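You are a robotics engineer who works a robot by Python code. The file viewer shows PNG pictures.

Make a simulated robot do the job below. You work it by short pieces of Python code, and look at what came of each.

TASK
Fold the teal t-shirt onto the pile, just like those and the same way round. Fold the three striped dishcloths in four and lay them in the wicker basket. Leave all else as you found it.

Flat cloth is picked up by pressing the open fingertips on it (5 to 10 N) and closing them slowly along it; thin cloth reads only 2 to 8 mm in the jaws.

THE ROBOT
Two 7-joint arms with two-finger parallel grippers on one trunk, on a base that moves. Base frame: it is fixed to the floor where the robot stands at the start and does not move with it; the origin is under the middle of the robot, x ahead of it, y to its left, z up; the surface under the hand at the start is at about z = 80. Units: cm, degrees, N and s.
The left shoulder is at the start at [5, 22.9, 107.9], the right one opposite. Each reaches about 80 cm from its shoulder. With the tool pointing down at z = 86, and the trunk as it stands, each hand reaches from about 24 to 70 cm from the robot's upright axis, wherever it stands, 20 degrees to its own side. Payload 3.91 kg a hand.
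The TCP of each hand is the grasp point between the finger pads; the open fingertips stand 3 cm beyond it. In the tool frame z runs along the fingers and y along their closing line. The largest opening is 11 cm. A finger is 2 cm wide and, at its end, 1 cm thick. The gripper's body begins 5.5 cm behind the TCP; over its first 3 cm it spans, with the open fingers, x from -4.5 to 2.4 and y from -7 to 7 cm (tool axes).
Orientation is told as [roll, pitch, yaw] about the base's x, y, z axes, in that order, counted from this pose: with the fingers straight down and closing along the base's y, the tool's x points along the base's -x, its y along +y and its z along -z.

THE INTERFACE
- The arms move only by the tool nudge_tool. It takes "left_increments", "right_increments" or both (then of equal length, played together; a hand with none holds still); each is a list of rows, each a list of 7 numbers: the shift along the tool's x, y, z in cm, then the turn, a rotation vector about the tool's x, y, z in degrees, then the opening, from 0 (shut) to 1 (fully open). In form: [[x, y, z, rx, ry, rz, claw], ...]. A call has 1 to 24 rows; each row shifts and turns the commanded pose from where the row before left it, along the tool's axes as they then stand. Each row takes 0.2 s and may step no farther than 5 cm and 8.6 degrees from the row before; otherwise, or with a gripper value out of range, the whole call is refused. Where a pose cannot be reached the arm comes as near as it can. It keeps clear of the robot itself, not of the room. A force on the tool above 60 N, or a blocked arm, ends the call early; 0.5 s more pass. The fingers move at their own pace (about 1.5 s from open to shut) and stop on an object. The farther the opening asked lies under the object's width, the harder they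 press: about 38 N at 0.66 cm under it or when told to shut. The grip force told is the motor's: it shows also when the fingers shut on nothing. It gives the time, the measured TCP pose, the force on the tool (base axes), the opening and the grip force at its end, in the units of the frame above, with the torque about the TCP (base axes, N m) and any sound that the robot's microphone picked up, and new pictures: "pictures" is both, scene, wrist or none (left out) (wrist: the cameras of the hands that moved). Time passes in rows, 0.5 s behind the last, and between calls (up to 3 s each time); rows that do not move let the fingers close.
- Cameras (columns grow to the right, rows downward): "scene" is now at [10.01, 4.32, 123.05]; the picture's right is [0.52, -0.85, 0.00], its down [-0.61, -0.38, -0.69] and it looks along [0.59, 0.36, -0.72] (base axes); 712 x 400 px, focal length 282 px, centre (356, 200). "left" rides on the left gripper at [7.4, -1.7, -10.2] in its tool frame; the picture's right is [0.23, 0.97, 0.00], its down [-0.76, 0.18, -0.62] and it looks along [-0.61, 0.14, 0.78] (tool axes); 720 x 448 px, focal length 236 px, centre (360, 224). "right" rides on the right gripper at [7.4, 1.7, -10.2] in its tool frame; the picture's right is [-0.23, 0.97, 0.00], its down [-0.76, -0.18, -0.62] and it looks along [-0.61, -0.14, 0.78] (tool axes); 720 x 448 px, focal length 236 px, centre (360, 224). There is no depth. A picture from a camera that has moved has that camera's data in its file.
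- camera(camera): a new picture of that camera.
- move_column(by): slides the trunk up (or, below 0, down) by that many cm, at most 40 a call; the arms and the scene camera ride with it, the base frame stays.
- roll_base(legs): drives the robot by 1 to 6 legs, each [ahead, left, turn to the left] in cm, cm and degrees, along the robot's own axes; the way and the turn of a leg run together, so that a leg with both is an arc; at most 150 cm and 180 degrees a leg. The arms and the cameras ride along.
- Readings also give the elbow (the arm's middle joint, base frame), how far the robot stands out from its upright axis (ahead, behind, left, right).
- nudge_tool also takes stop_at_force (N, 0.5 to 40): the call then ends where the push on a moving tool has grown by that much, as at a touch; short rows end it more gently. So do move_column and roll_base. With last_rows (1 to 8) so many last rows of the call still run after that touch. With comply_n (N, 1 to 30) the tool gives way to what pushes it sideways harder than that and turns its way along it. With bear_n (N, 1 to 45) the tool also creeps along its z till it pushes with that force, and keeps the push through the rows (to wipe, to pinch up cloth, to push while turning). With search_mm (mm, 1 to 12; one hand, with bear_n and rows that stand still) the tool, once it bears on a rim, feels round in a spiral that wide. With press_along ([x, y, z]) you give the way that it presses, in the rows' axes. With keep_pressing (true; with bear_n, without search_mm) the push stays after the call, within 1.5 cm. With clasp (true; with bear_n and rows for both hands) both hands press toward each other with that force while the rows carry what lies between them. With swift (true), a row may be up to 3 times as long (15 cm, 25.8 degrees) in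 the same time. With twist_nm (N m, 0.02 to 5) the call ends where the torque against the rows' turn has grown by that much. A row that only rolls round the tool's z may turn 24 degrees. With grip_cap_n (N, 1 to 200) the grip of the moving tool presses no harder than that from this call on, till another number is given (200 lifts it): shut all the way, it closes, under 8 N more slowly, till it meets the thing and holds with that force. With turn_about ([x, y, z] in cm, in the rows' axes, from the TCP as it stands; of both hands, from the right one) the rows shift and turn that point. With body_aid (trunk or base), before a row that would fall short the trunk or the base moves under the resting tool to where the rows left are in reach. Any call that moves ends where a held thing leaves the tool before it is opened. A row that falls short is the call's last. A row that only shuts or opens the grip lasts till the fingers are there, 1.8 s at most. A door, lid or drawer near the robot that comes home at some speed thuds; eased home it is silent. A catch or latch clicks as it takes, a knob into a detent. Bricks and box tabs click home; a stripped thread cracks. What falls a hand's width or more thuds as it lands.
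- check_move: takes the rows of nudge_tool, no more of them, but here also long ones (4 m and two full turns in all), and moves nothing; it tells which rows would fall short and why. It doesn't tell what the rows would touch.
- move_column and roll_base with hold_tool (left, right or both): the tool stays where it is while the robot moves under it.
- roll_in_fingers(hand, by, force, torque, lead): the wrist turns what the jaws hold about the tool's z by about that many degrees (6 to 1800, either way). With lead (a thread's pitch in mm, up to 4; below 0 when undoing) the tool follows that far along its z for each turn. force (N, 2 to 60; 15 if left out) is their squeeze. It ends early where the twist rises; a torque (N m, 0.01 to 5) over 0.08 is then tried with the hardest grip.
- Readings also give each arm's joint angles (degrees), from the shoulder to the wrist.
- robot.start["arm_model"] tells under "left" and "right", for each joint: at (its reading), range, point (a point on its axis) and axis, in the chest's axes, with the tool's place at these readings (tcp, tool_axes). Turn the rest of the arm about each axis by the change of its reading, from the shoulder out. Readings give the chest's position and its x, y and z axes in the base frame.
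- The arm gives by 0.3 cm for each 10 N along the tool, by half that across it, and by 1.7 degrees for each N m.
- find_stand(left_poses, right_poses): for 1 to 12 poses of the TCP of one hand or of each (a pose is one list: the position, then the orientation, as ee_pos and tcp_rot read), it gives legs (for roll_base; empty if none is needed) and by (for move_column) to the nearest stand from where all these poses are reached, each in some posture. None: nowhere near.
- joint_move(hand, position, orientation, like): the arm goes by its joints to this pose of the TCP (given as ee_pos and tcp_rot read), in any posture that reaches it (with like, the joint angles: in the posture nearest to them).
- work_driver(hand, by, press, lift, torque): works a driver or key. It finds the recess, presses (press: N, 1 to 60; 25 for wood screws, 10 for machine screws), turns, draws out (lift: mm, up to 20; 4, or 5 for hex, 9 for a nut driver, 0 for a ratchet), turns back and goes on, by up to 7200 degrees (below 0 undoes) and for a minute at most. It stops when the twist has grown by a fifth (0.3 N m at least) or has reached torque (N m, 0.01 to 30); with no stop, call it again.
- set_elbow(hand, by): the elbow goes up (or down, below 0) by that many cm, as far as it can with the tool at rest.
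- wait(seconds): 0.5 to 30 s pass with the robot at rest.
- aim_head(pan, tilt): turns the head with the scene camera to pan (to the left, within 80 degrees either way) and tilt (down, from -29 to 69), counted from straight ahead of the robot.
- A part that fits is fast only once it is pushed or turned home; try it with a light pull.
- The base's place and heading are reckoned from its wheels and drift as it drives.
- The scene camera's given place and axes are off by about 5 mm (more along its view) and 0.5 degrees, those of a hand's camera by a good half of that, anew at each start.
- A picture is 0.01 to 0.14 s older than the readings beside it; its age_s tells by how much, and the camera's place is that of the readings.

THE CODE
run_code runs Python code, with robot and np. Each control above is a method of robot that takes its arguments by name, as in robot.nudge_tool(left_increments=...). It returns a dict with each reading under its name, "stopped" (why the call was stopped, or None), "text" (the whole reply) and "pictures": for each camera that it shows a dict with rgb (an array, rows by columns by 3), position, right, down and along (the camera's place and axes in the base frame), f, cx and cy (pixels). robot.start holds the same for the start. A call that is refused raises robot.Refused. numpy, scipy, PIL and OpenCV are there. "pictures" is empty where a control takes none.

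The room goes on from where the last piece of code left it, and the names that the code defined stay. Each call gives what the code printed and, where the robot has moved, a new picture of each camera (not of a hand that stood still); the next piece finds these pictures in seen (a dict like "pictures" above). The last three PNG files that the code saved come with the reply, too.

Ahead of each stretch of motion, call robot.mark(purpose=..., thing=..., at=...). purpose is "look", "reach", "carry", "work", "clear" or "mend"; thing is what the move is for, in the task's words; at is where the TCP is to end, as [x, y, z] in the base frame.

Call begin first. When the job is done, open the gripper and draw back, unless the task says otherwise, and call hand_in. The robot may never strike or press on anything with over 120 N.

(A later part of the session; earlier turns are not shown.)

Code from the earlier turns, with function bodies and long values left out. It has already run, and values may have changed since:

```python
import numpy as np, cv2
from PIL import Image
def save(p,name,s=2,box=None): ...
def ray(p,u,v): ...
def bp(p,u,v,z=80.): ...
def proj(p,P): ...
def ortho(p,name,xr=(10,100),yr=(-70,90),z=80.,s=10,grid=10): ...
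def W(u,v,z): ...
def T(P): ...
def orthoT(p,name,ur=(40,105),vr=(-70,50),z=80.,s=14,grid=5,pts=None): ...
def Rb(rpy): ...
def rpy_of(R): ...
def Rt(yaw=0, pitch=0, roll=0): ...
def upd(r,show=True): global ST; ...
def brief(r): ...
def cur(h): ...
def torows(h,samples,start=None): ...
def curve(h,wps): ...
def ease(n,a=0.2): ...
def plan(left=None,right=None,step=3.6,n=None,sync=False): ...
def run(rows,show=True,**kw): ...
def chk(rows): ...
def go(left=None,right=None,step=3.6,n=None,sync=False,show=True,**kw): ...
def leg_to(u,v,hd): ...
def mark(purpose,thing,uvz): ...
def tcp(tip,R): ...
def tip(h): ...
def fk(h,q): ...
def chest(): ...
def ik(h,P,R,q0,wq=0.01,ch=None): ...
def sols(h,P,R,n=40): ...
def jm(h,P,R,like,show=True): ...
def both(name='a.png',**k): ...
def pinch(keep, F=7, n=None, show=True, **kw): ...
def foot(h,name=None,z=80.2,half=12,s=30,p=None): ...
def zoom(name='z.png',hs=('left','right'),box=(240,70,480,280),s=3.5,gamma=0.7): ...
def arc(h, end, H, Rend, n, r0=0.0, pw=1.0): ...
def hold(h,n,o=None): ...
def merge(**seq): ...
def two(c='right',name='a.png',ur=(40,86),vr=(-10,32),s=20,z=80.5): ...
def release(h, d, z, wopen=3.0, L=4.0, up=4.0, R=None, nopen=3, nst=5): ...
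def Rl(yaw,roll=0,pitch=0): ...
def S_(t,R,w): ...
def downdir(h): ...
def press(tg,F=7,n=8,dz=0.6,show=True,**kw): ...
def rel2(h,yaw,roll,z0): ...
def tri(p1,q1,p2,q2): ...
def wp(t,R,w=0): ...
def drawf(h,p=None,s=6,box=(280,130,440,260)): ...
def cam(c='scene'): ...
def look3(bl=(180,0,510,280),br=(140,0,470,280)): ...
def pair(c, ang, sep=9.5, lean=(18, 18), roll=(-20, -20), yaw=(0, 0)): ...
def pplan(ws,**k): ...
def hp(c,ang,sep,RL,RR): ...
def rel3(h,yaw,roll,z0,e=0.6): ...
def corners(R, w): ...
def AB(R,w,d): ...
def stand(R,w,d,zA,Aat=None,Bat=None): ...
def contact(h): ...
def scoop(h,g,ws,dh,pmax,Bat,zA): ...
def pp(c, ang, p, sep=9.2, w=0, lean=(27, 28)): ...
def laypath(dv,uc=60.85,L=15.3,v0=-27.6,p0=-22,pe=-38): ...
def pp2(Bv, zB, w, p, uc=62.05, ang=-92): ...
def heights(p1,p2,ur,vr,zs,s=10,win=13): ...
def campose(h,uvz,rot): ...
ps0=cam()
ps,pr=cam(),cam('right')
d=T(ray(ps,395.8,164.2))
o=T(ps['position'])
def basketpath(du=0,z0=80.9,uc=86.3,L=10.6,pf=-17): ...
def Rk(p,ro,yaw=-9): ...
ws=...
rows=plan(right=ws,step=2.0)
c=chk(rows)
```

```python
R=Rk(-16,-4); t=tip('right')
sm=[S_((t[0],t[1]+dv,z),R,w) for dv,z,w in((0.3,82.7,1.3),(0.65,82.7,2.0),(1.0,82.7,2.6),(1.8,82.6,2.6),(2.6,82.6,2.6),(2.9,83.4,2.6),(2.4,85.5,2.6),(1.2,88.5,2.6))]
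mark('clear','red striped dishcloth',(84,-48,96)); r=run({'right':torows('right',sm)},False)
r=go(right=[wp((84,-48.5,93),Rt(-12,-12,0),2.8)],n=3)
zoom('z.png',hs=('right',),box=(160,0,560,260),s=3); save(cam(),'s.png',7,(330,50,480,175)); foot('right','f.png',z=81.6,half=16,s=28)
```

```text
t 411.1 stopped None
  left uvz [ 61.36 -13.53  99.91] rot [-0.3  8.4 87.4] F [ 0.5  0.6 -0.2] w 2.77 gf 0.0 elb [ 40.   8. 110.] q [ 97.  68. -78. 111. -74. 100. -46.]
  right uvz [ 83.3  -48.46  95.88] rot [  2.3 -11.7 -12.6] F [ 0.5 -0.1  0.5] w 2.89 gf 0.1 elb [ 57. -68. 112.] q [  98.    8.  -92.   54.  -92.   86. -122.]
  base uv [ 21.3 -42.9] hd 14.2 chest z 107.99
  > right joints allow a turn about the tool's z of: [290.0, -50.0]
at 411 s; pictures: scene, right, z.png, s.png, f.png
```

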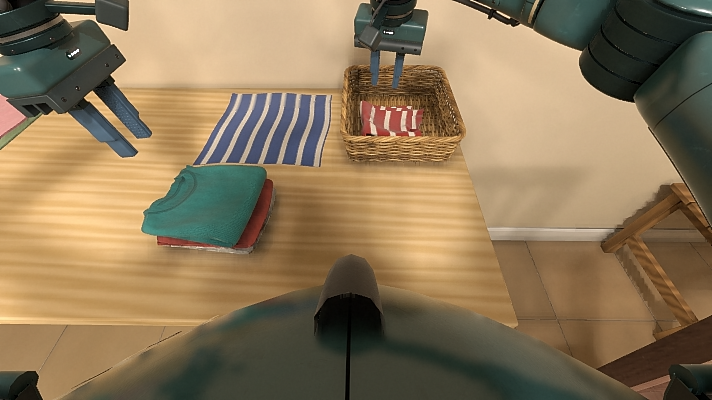

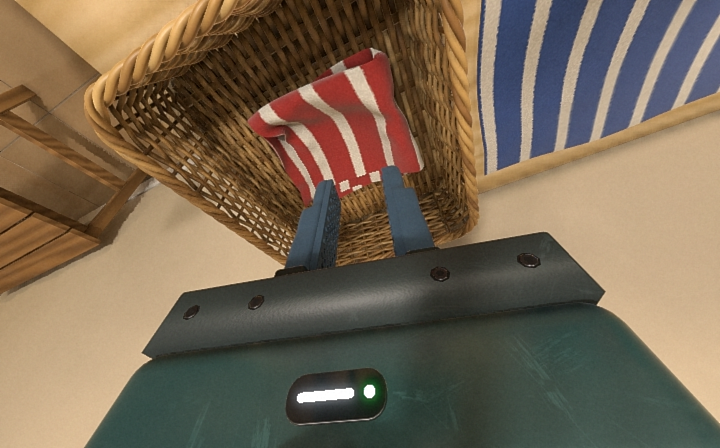

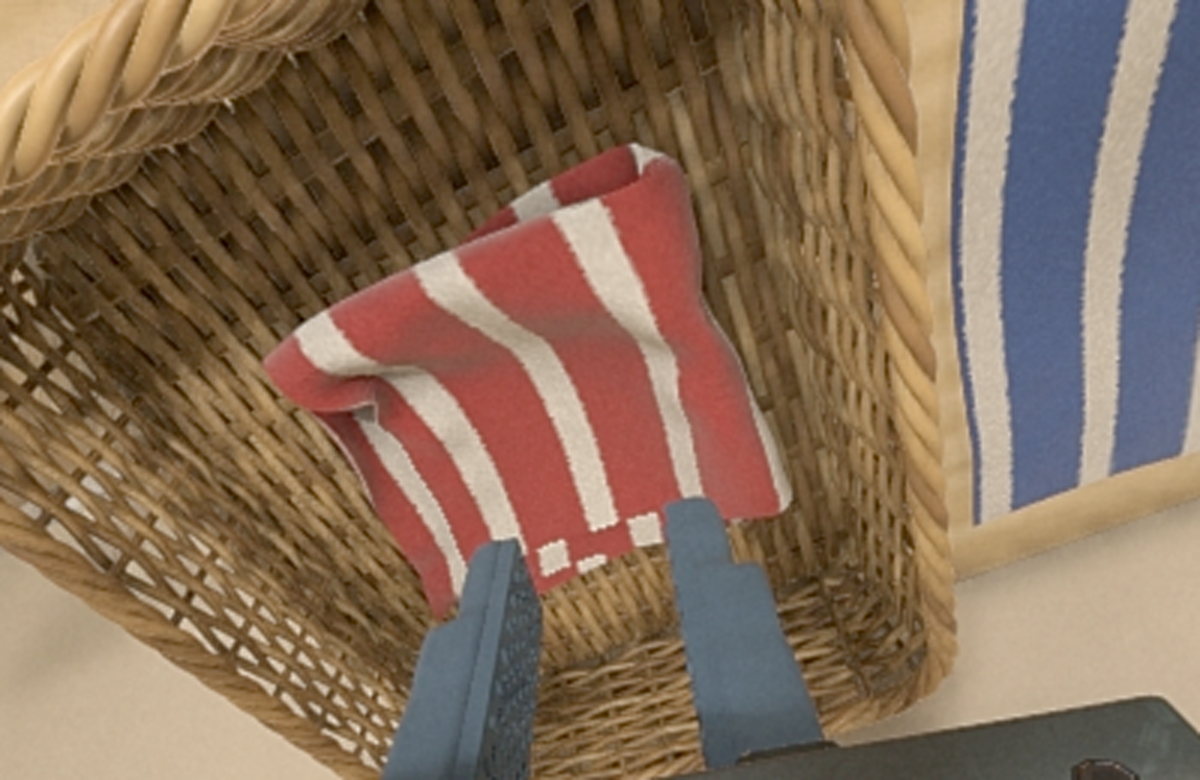

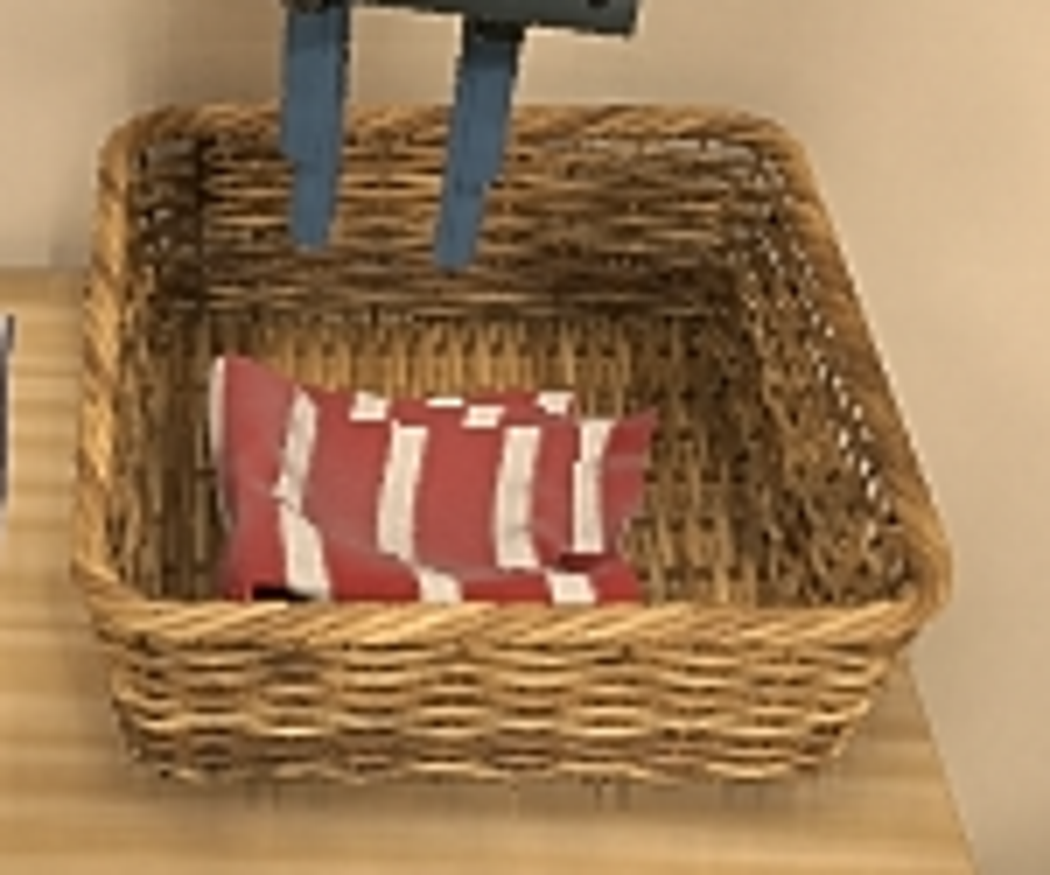

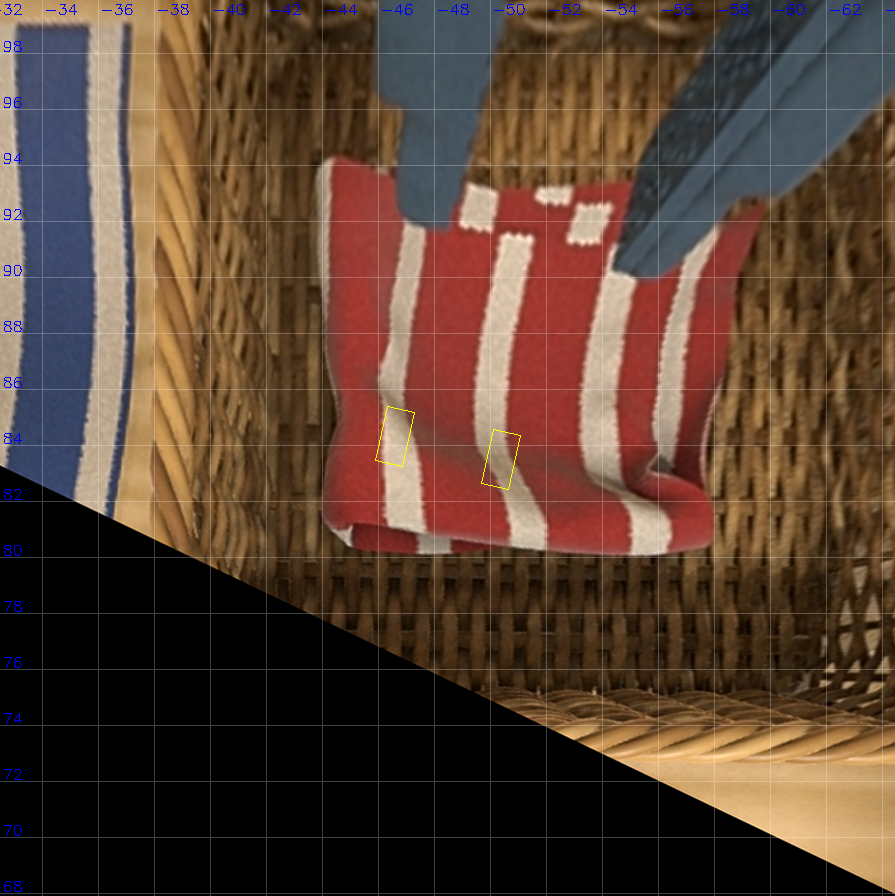

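```python
R0=Rt(-90.4,0,-10); P0=W(61.47,-7.96,94.02); o=np.array(ps0['position'])
for yy in(-3,-1,1):
    out=[]
    for q in((75,345),(180,335),(110,490),(205,478)):
        d=R0.T@ray(ps0,310+q[0]/6,45+q[1]/6); a=R0.T@(o-P0); out.append((a+d*(yy-a[1])/d[1]).round(1).tolist())
    print(yy,out)
ps=cam(); orthoT(ps,'o.png',ur=(62,106),vr=(-46,-2),s=20,z=80.1,grid=2)
```

```text
-3 [[-2.9, -3.0, -10.4], [-4.9, -3.0, -10.3], [-2.8, -3.0, -7.2], [-4.7, -3.0, -7.2]]
-1 [[-2.5, -1.0, -9.2], [-4.5, -1.0, -9.0], [-2.3, -1.0, -5.8], [-4.3, -1.0, -5.7]]
1 [[-2.0, 1.0, -8.0], [-4.2, 1.0, -7.8], [-1.8, 1.0, -4.3], [-3.9, 1.0, -4.2]]
at 411 s; pictures: o.png
```

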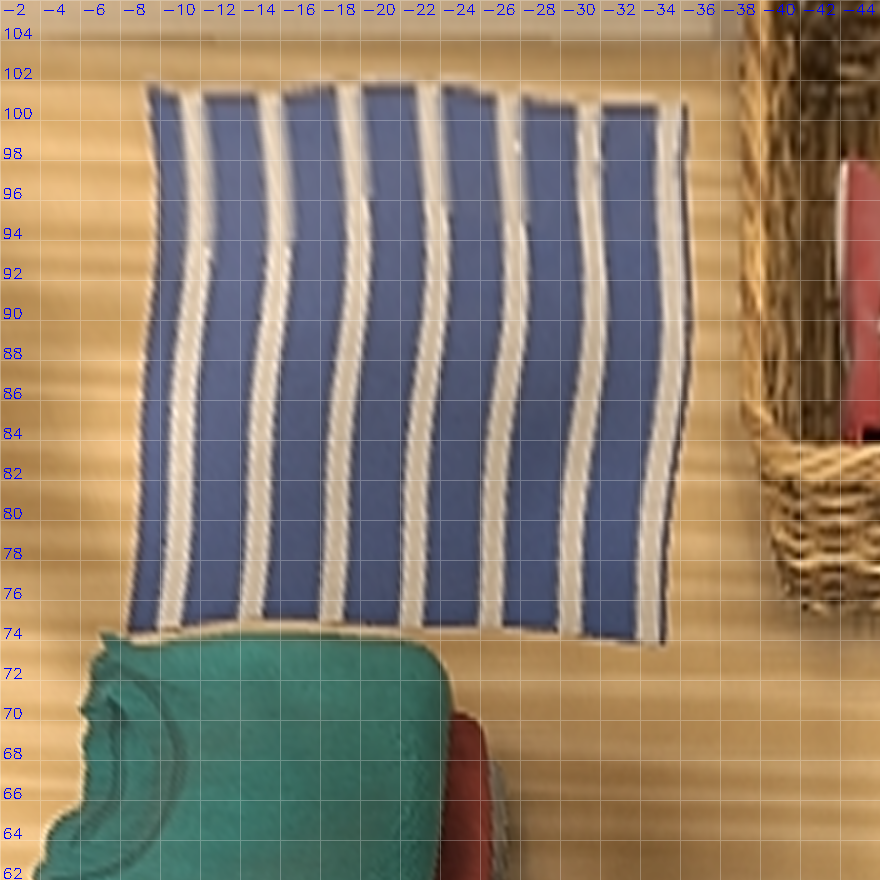

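```python
mark('reach','blue striped dishcloth',(75,-33,87))
r=upd(robot.roll_base(legs=[leg_to(21.3,-26,14)]))
RL=Rt(93,-1.3,-5); RR=Rt(-96,-1.3,3)
rows=plan(left=[wp((70,-5,93),Rt(90,0,-7),2.8),wp((75.1,-10.4,86),RL,2.8),wp((75.2,-10.6,83.5),RL,2.8)],right=[wp((79,-32.3,91),Rt(-60,-6,2),2.8),wp((75.4,-33.1,86.5),Rt(-92,-2,3),2.8),wp((75,-33.2,83.5),RR,2.8)])
c=chk(rows)
if 'every row' in c['text']:
    r=run(rows); both('f.png',z=80.1,half=8,s=45)
```

```text
t 413.4 stopped None
  left uvz [61.53  3.01 99.92] rot [-0.3  8.4 87.3] F [0.2 0.5 0.1] w 2.77 gf 0.1 elb [ 40.  25. 110.] q [ 97.  68. -78. 111. -74. 100. -46.]
  right uvz [ 83.37 -31.96  95.86] rot [  2.2 -11.7 -12.8] F [ 0.5 -0.1  0.6] w 2.89 gf 0.0 elb [ 57. -52. 112.] q [  98.    8.  -92.   54.  -92.   86. -122.]
  base uv [ 21.  -26.4] hd 13.8 chest z 107.97
rows 17 | every row is in reach
t 417.3 stopped None
  left uvz [ 75.13 -10.3   86.47] rot [-0.9  5.  92.8] F [0.2 0.4 0. ] w 2.77 gf 0.0 elb [ 53.  12. 106.] q [ 85.  34. -87.  82. -92.  85. -39.]
  right uvz [ 74.94 -33.34  86.48] rot [  1.    2.9 -95.7] F [0.2 0.  0. ] w 2.89 gf 0.0 elb [ 56. -58. 107.] q [ 88.  20. -92.  76. -90.  84. -29.]
  base uv [ 21.  -26.4] hd 13.8 chest z 107.97
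  > left joints allow a turn about the tool's z of: [130.0, -210.0]
  > right joints allow a turn about the tool's z of: [200.0, -140.0]
at 417 s; pictures: scene, right, left, f.png
```

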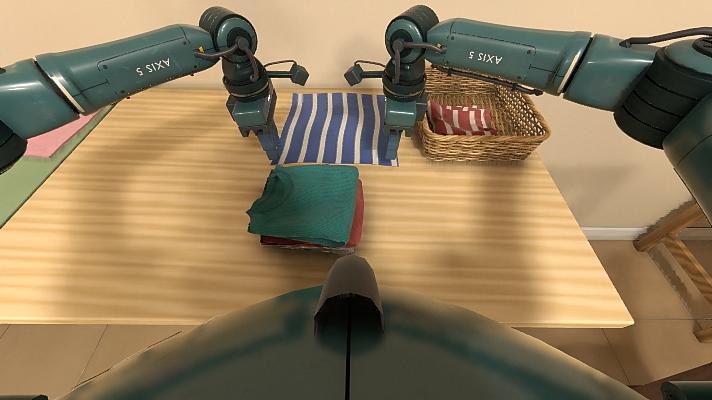

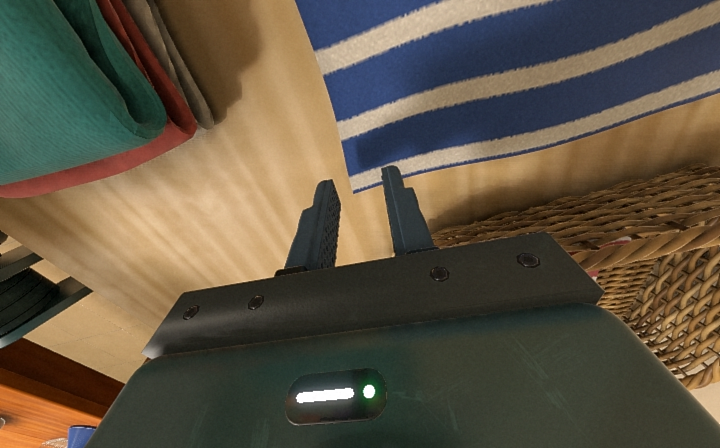

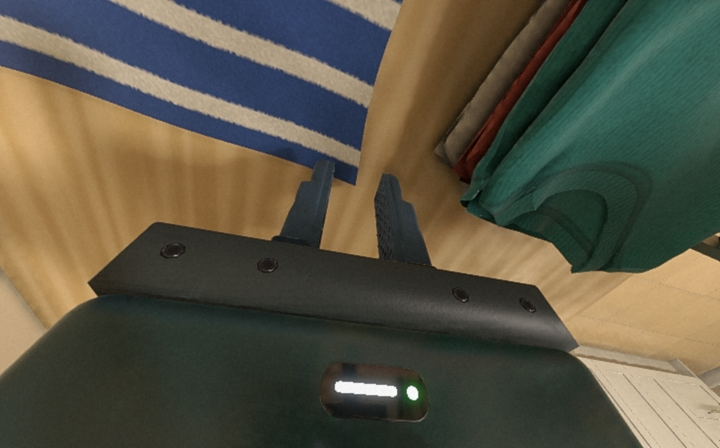

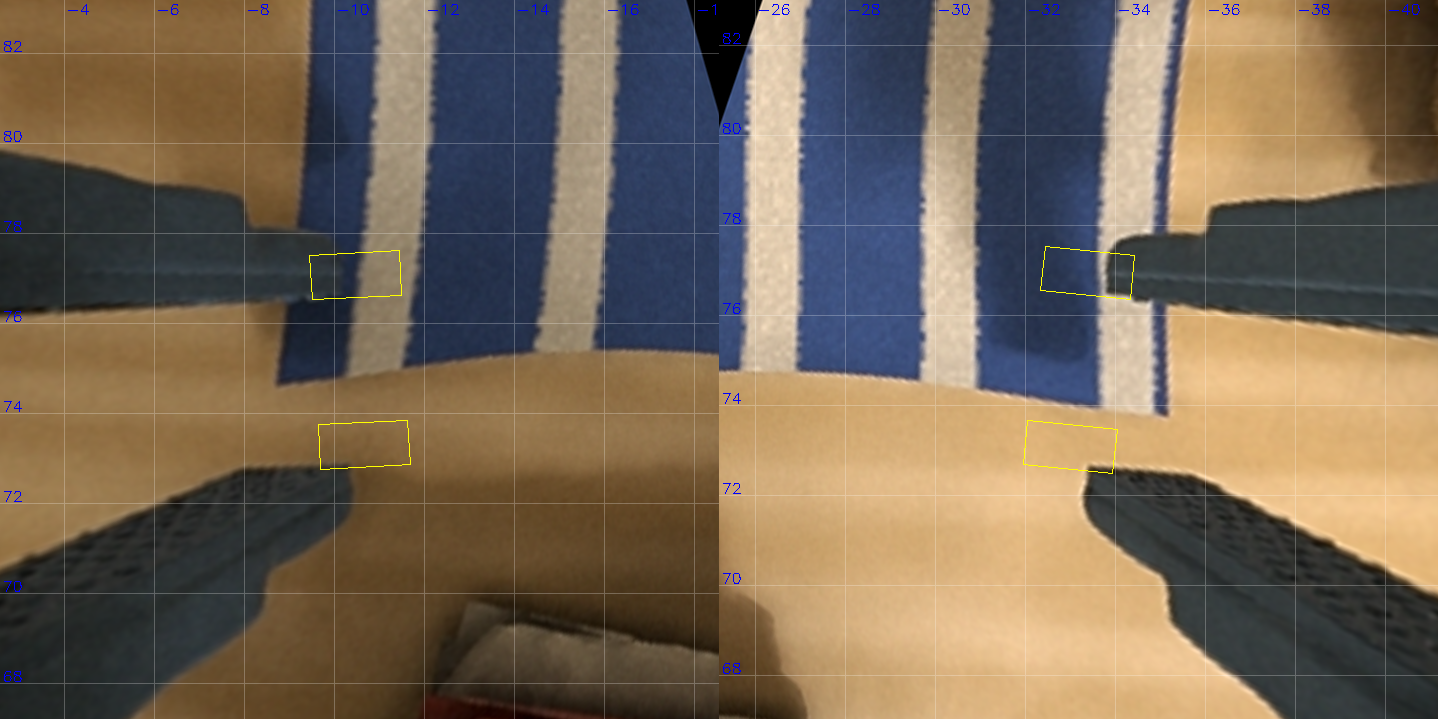

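```python
RL=Rt(96,-1.3,-3); RR=Rt(-97,-1.3,3)
r=go(left=[wp((75.85,-10.7,80.7),RL,2.8)],right=[wp((75.0,-33.25,80.7),RR,2.8)],n=3,show=False)
r=press({'left':None,'right':None},F=6,n=5,dz=0.55,show=False); print(tip('left'),tip('right'),contact('left'),contact('right'))
r=pinch({'left':(1,0.1),'right':(0.99,-0.12)},F=6); print(tip('left'),tip('right'))
zoom('z.png')
```

```text
[ 75.82399131 -10.72429027  80.24557184] [ 75.0098331  -33.17230632  80.27574544] [ 1.5  0.4 -0.8] [ 1.3 -1.9 -0.8]
t 426.0 stopped None
  left uvz [ 76.88 -10.55  83.27] rot [-1.5  3.2 95.9] F [-0.2 -0.9  6.4] w 0.22 gf 8.3 elb [ 54.  11. 104.] q [ 82.  30. -88.  75. -95.  83. -38.]
  right uvz [ 76.04 -33.4   83.31] rot [  1.4   3.7 -97.1] F [-0.1  1.4  6. ] w 0.18 gf 37.6 elb [ 56. -57. 105.] q [ 85.  19. -93.  72. -92.  80. -30.]
  base uv [ 21.  -26.4] hd 13.8 chest z 107.97
  > left joints allow a turn about the tool's z of: [130.0, -210.0]
  > right joints allow a turn about the tool's z of: [200.0, -140.0]
[ 76.97610539 -10.71104993  80.27570413] [ 76.13573861 -33.21457399  80.31714681]
at 426 s; pictures: scene, right, left, z.png
```

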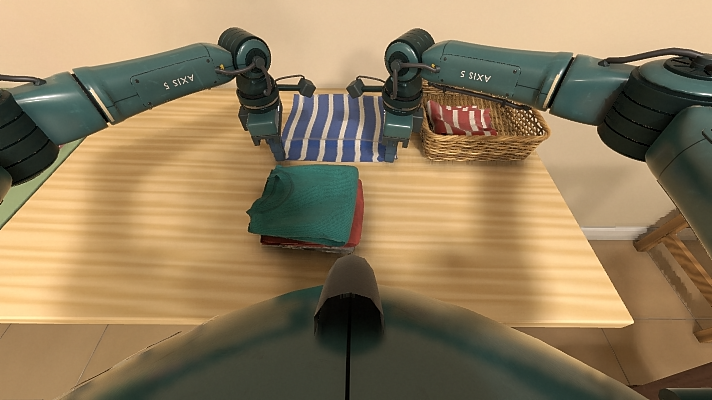

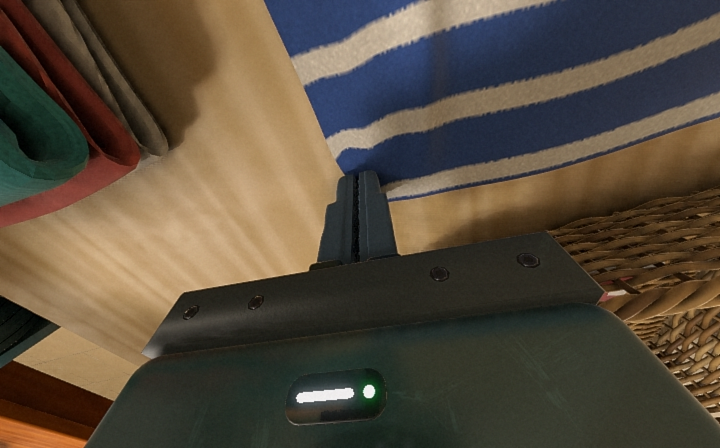

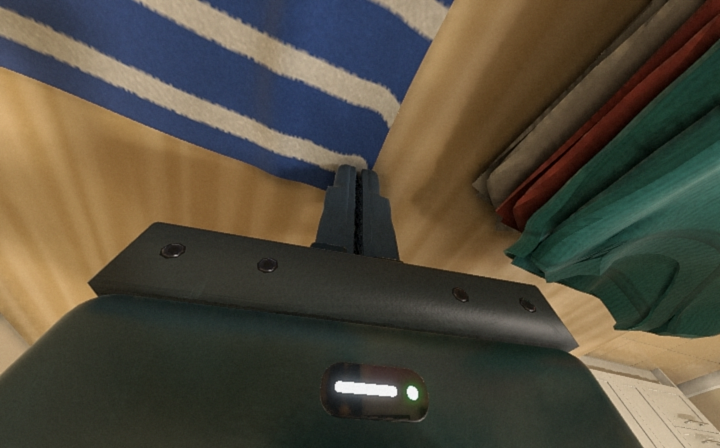

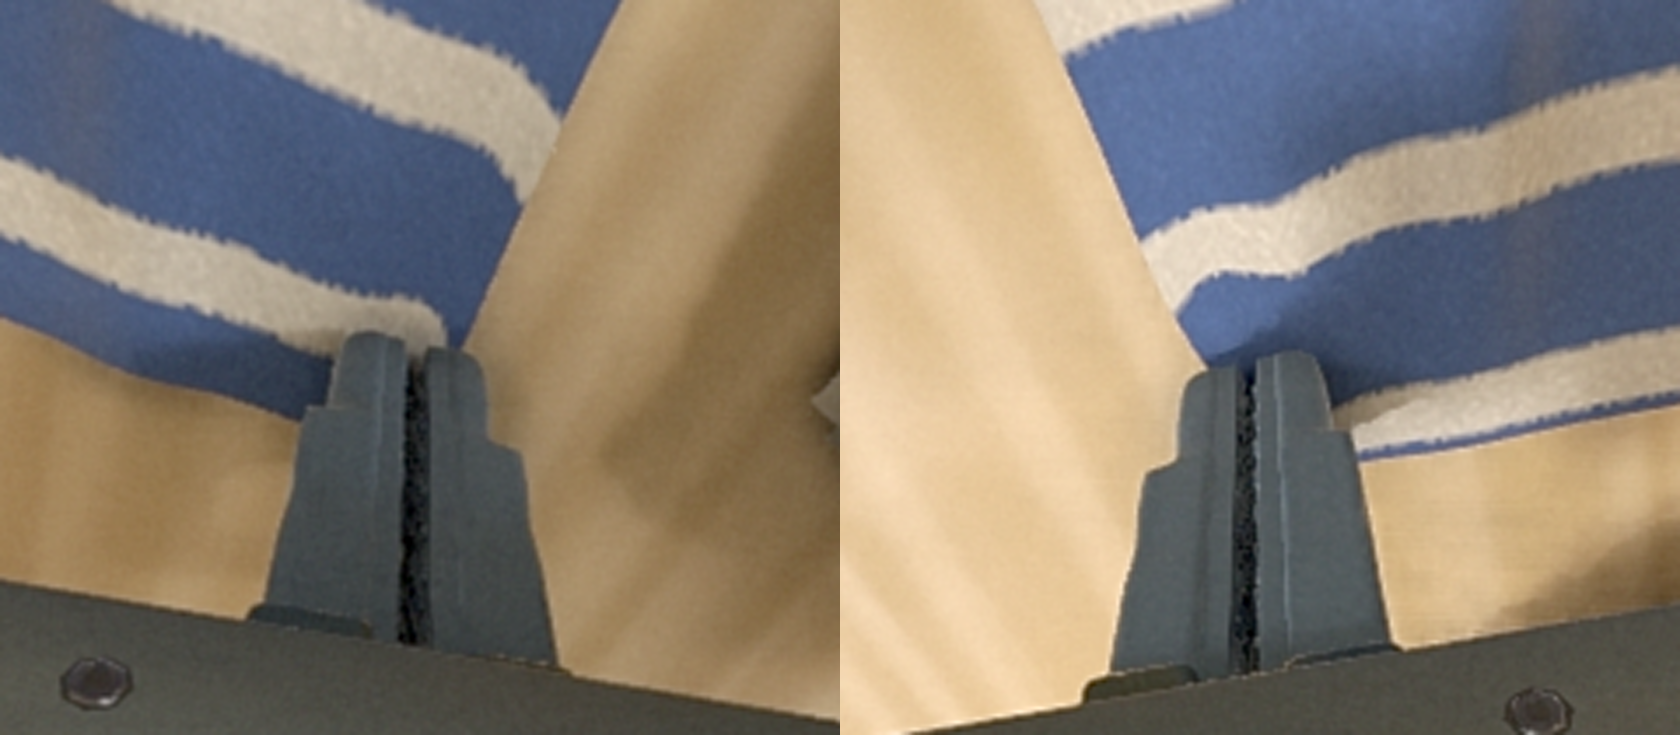

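```python
mark('work','blue striped dishcloth',(72.5,-33.3,96.5))
rows=plan(left=[wp((76,-10.8,84.5),Rt(93,0,-3),0),wp((73.3,-10.9,90),Rt(90,0,-4),0),wp((72.3,-10.9,93.5),Rt(90,0,-4),0)],right=[wp((75.3,-33.1,84.5),Rt(-94,0,3),0),wp((72.8,-33.1,90),Rt(-92,0,4),0),wp((71.8,-33.1,93.5),Rt(-91,0,4),0)],step=2.2,sync=True)
r=run(rows)
ps,pl,pr=cam(),cam('left'),cam('right')
Image.fromarray(np.hstack([orthoT(p,None,ur=(66,96),vr=(-38,-5),s=15,z=80.1,grid=2) for p in(ps,pl,pr)])).save('o.png'); zoom('z.png',box=(160,0,560,260),s=2)
```

```text
t 428.0 stopped None
  left uvz [ 72.42 -10.56  96.22] rot [ 0.4  3.7 90.3] F [ 0.5 -0.1 -0.3] w 0.22 gf 8.3 elb [ 53.  13. 110.] q [ 94.  35. -82.  87. -85.  97. -37.]
  right uvz [ 71.93 -33.38  96.22] rot [ -0.8   4.  -91.3] F [ 0.3  0.5 -0.3] w 0.18 gf 38.3 elb [ 55. -59. 111.] q [ 96.  23. -86.  82. -82.  94. -29.]
  base uv [ 21.  -26.4] hd 13.8 chest z 107.97
  > left joints allow a turn about the tool's z of: [130.0, -210.0]
  > right joints allow a turn about the tool's z of: [200.0, -140.0]
at 428 s; pictures: scene, right, left, o.png, z.png
```

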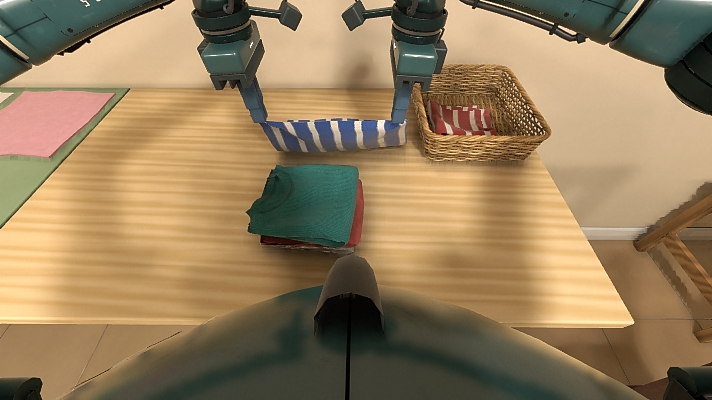

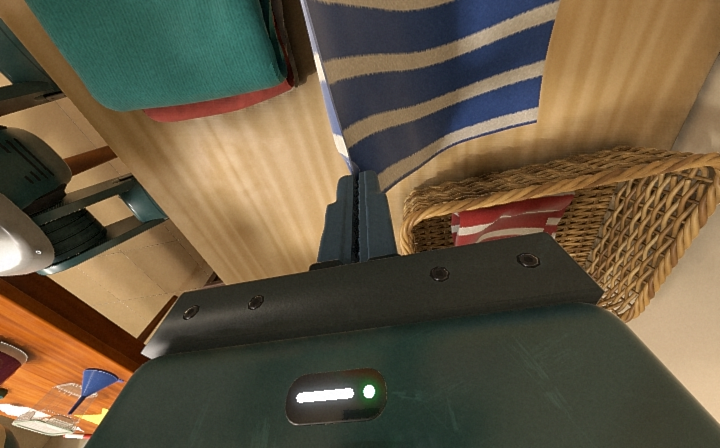

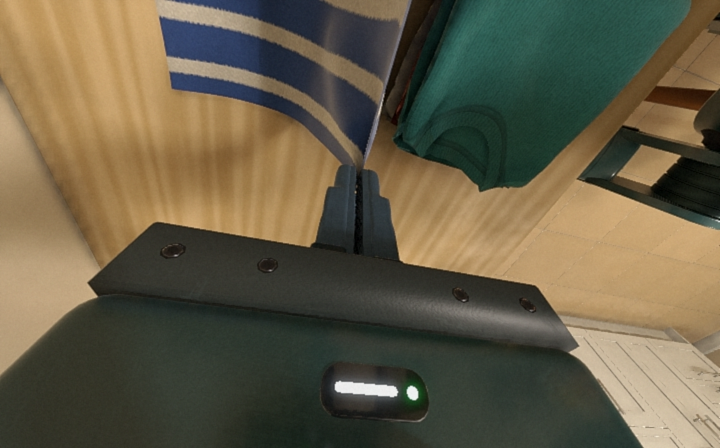

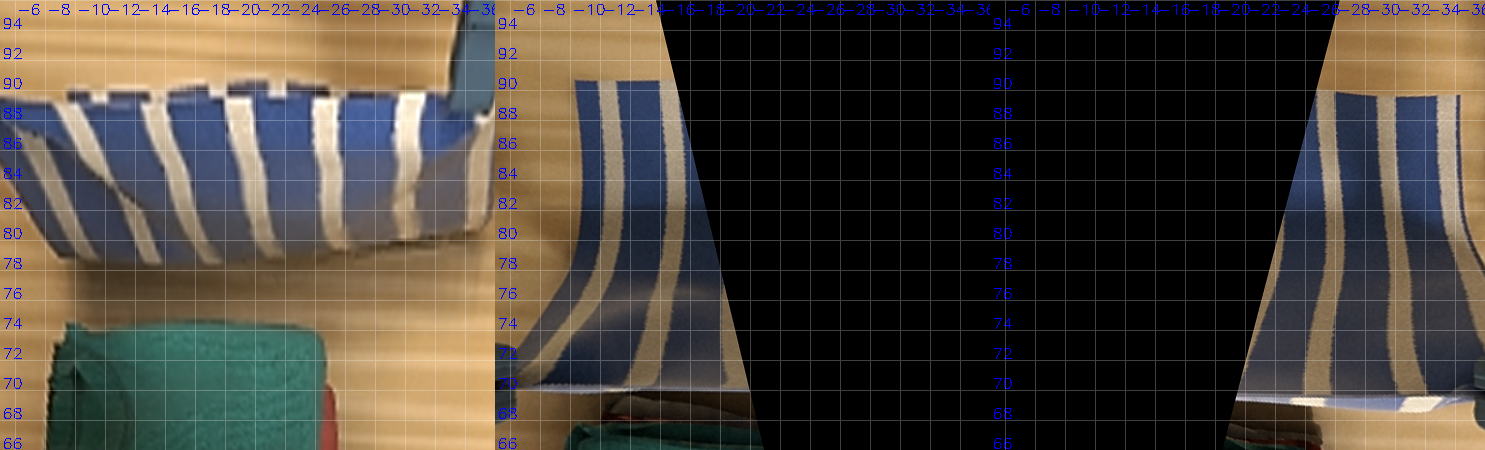

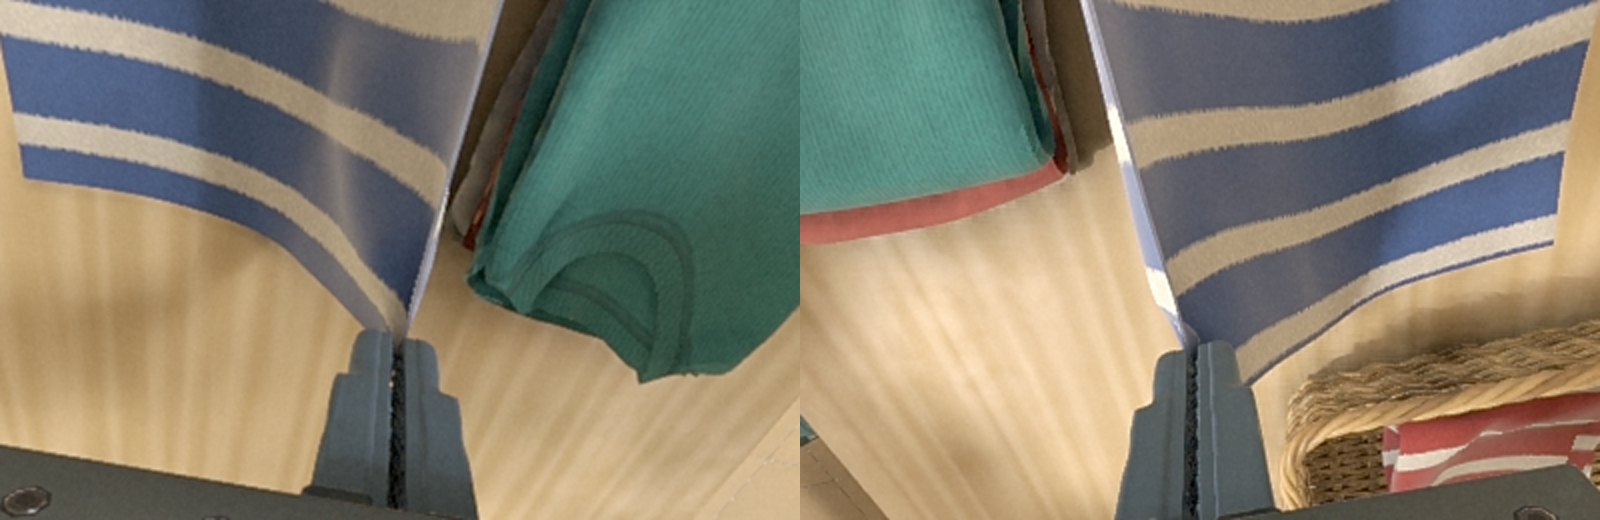

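```python
rows=plan(left=[wp((71.6,-10.9,97.3),Rt(90,-2,-4),0),wp((73.0,-10.95,95),Rt(90,-3,-4),0),wp((74.6,-11,92.3),Rt(90,-4,-4),0)],right=[wp((71.2,-33.1,97.3),Rt(-91,-2,4),0),wp((72.5,-33.15,95),Rt(-91,-3,4),0),wp((74,-33.2,92.3),Rt(-91,-4,4),0)],n=8,sync=True)
r=run(rows)
ps,pl,pr=cam(),cam('left'),cam('right')
Image.fromarray(np.hstack([orthoT(p,None,ur=(66,96),vr=(-38,-5),s=22,z=80.1,grid=2) for p in(pl,pr)])).save('o.png'); zoom('z.png',box=(160,0,560,260),s=2)
```

```text
t 430.2 stopped None
  left uvz [ 74.43 -10.81  95.26] rot [-4.   4.2 89.6] F [0.2 0.3 0. ] w 0.22 gf 7.8 elb [ 53.  13. 109.] q [ 92.  34. -82.  85. -89.  93. -39.]
  right uvz [ 73.85 -33.35  95.22] rot [  4.1   3.7 -90.5] F [0.3 0.2 0.3] w 0.18 gf 37.7 elb [ 55. -59. 111.] q [ 96.  23. -87.  82. -87.  90. -30.]
  base uv [ 21.  -26.4] hd 13.8 chest z 107.97
  > left joints allow a turn about the tool's z of: [130.0, -210.0]
  > right joints allow a turn about the tool's z of: [200.0, -140.0]
at 430 s; pictures: scene, right, left, o.png, z.png
```

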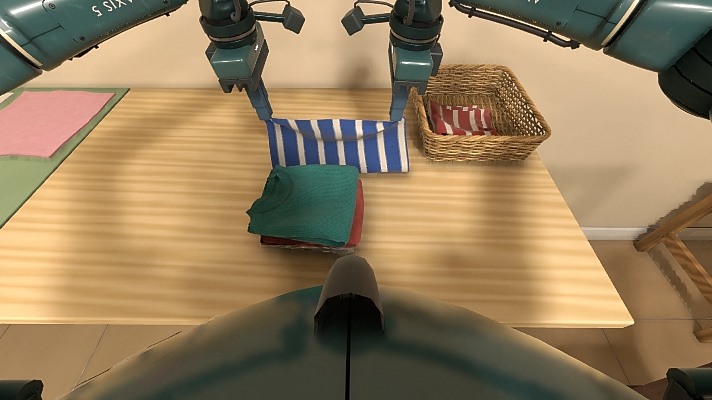

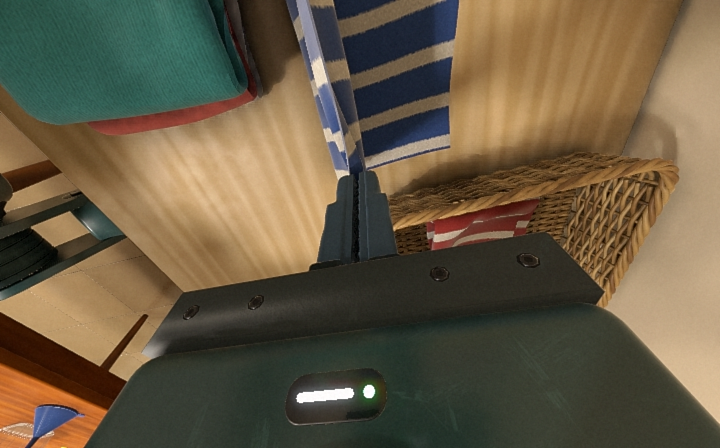

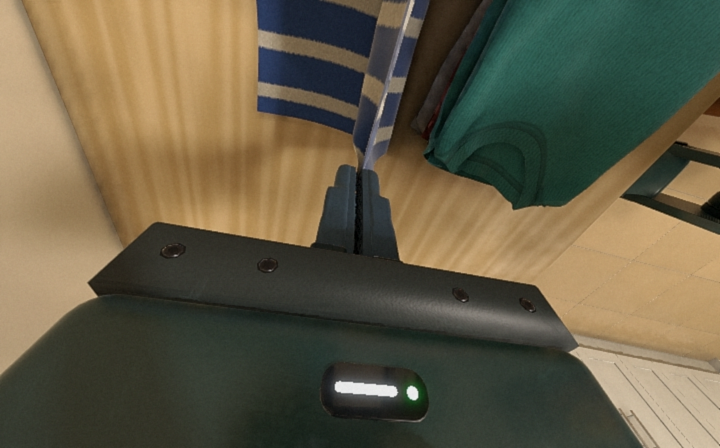

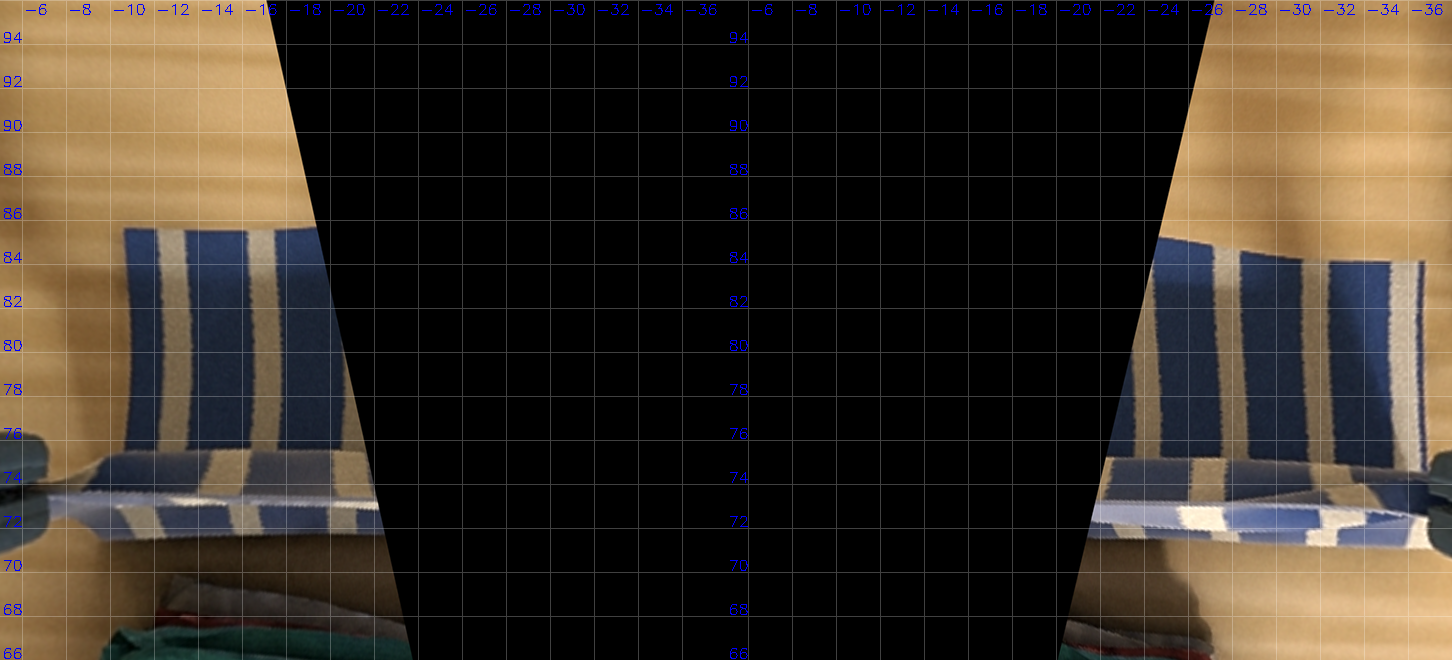

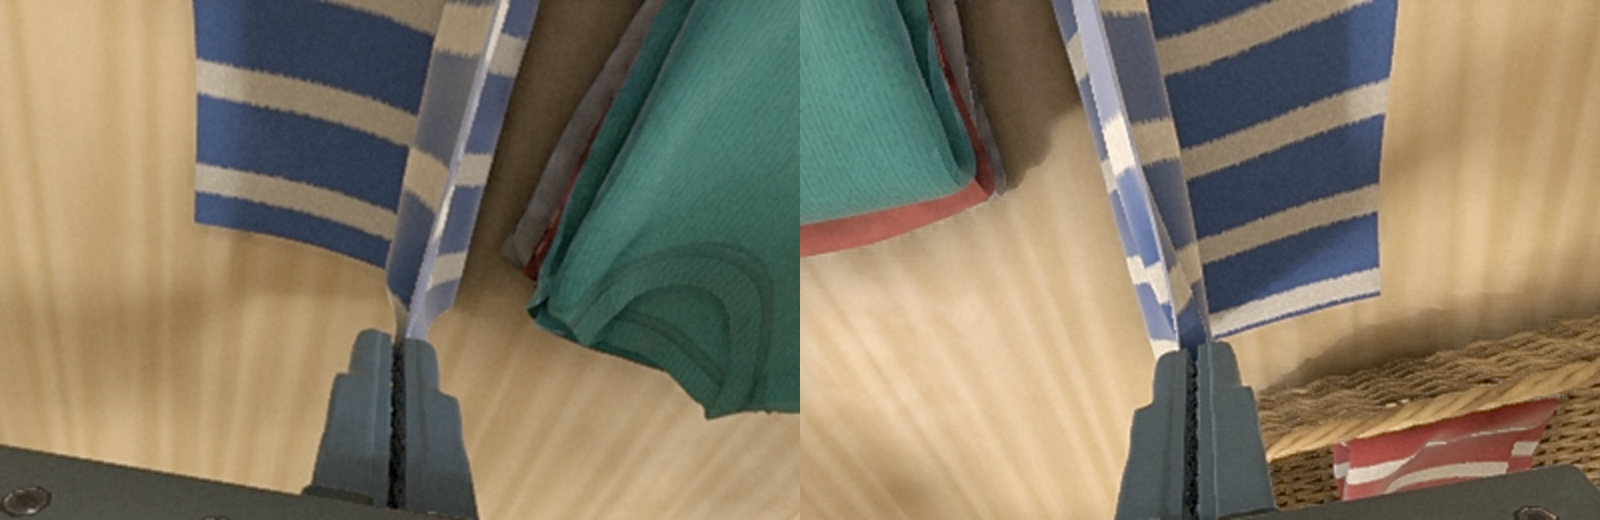

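```python
mark('work','blue striped dishcloth',(81,-35,84))
rows=plan(left=[wp((78.6,-11.6,90.3),Rt(89,-5,-4),0),wp((81.9,-12.2,86.2),Rt(88,-5,-4),0),wp((83.1,-12.45,82.8),Rt(87,-5,-4),0),wp((83.2,-12.5,81.2),Rt(87,-5,-4),0)],
     right=[wp((77.6,-33.9,90.2),Rt(-92,-5,2),0),wp((80.5,-34.5,86),Rt(-93,-4,-1),0),wp((81.5,-34.75,82.8),Rt(-93,-3,-3),0),wp((81.6,-34.8,81.2),Rt(-93,-3,-3),0)],step=2.2,sync=True)
c=chk(rows)
if 'every row' in c['text']:
    r=run(rows); print(tip('left'),tip('right')); both('f.png',z=80.4,half=13,s=28); zoom('z.png',box=(160,0,560,260),s=2)
```

```text
rows 8 | every row is in reach
t 432.4 stopped None
  left uvz [ 82.87 -12.38  84.22] rot [-5.3  3.9 86.7] F [0.2 0.1 0.7] w 0.22 gf 8.0 elb [ 56.   5. 105.] q [ 83.  20. -86.  56. -96.  81. -56.]
  right uvz [ 81.45 -34.72  84.2 ] rot [  3.3  -2.6 -93. ] F [0.4 0.7 0.6] w 0.18 gf 38.2 elb [ 57. -52. 106.] q [ 87.  10. -94.  52. -94.  84. -44.]
  base uv [ 21.  -26.4] hd 13.8 chest z 107.97
  > left joints allow a turn about the tool's z of: [110.0, -230.0]
  > right joints allow a turn about the tool's z of: [210.0, -120.0]
[ 83.13025317 -12.6035997   81.23974337] [ 81.61623212 -34.8606807   81.20805772]
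at 432 s; pictures: scene, right, left, f.png, z.png
```

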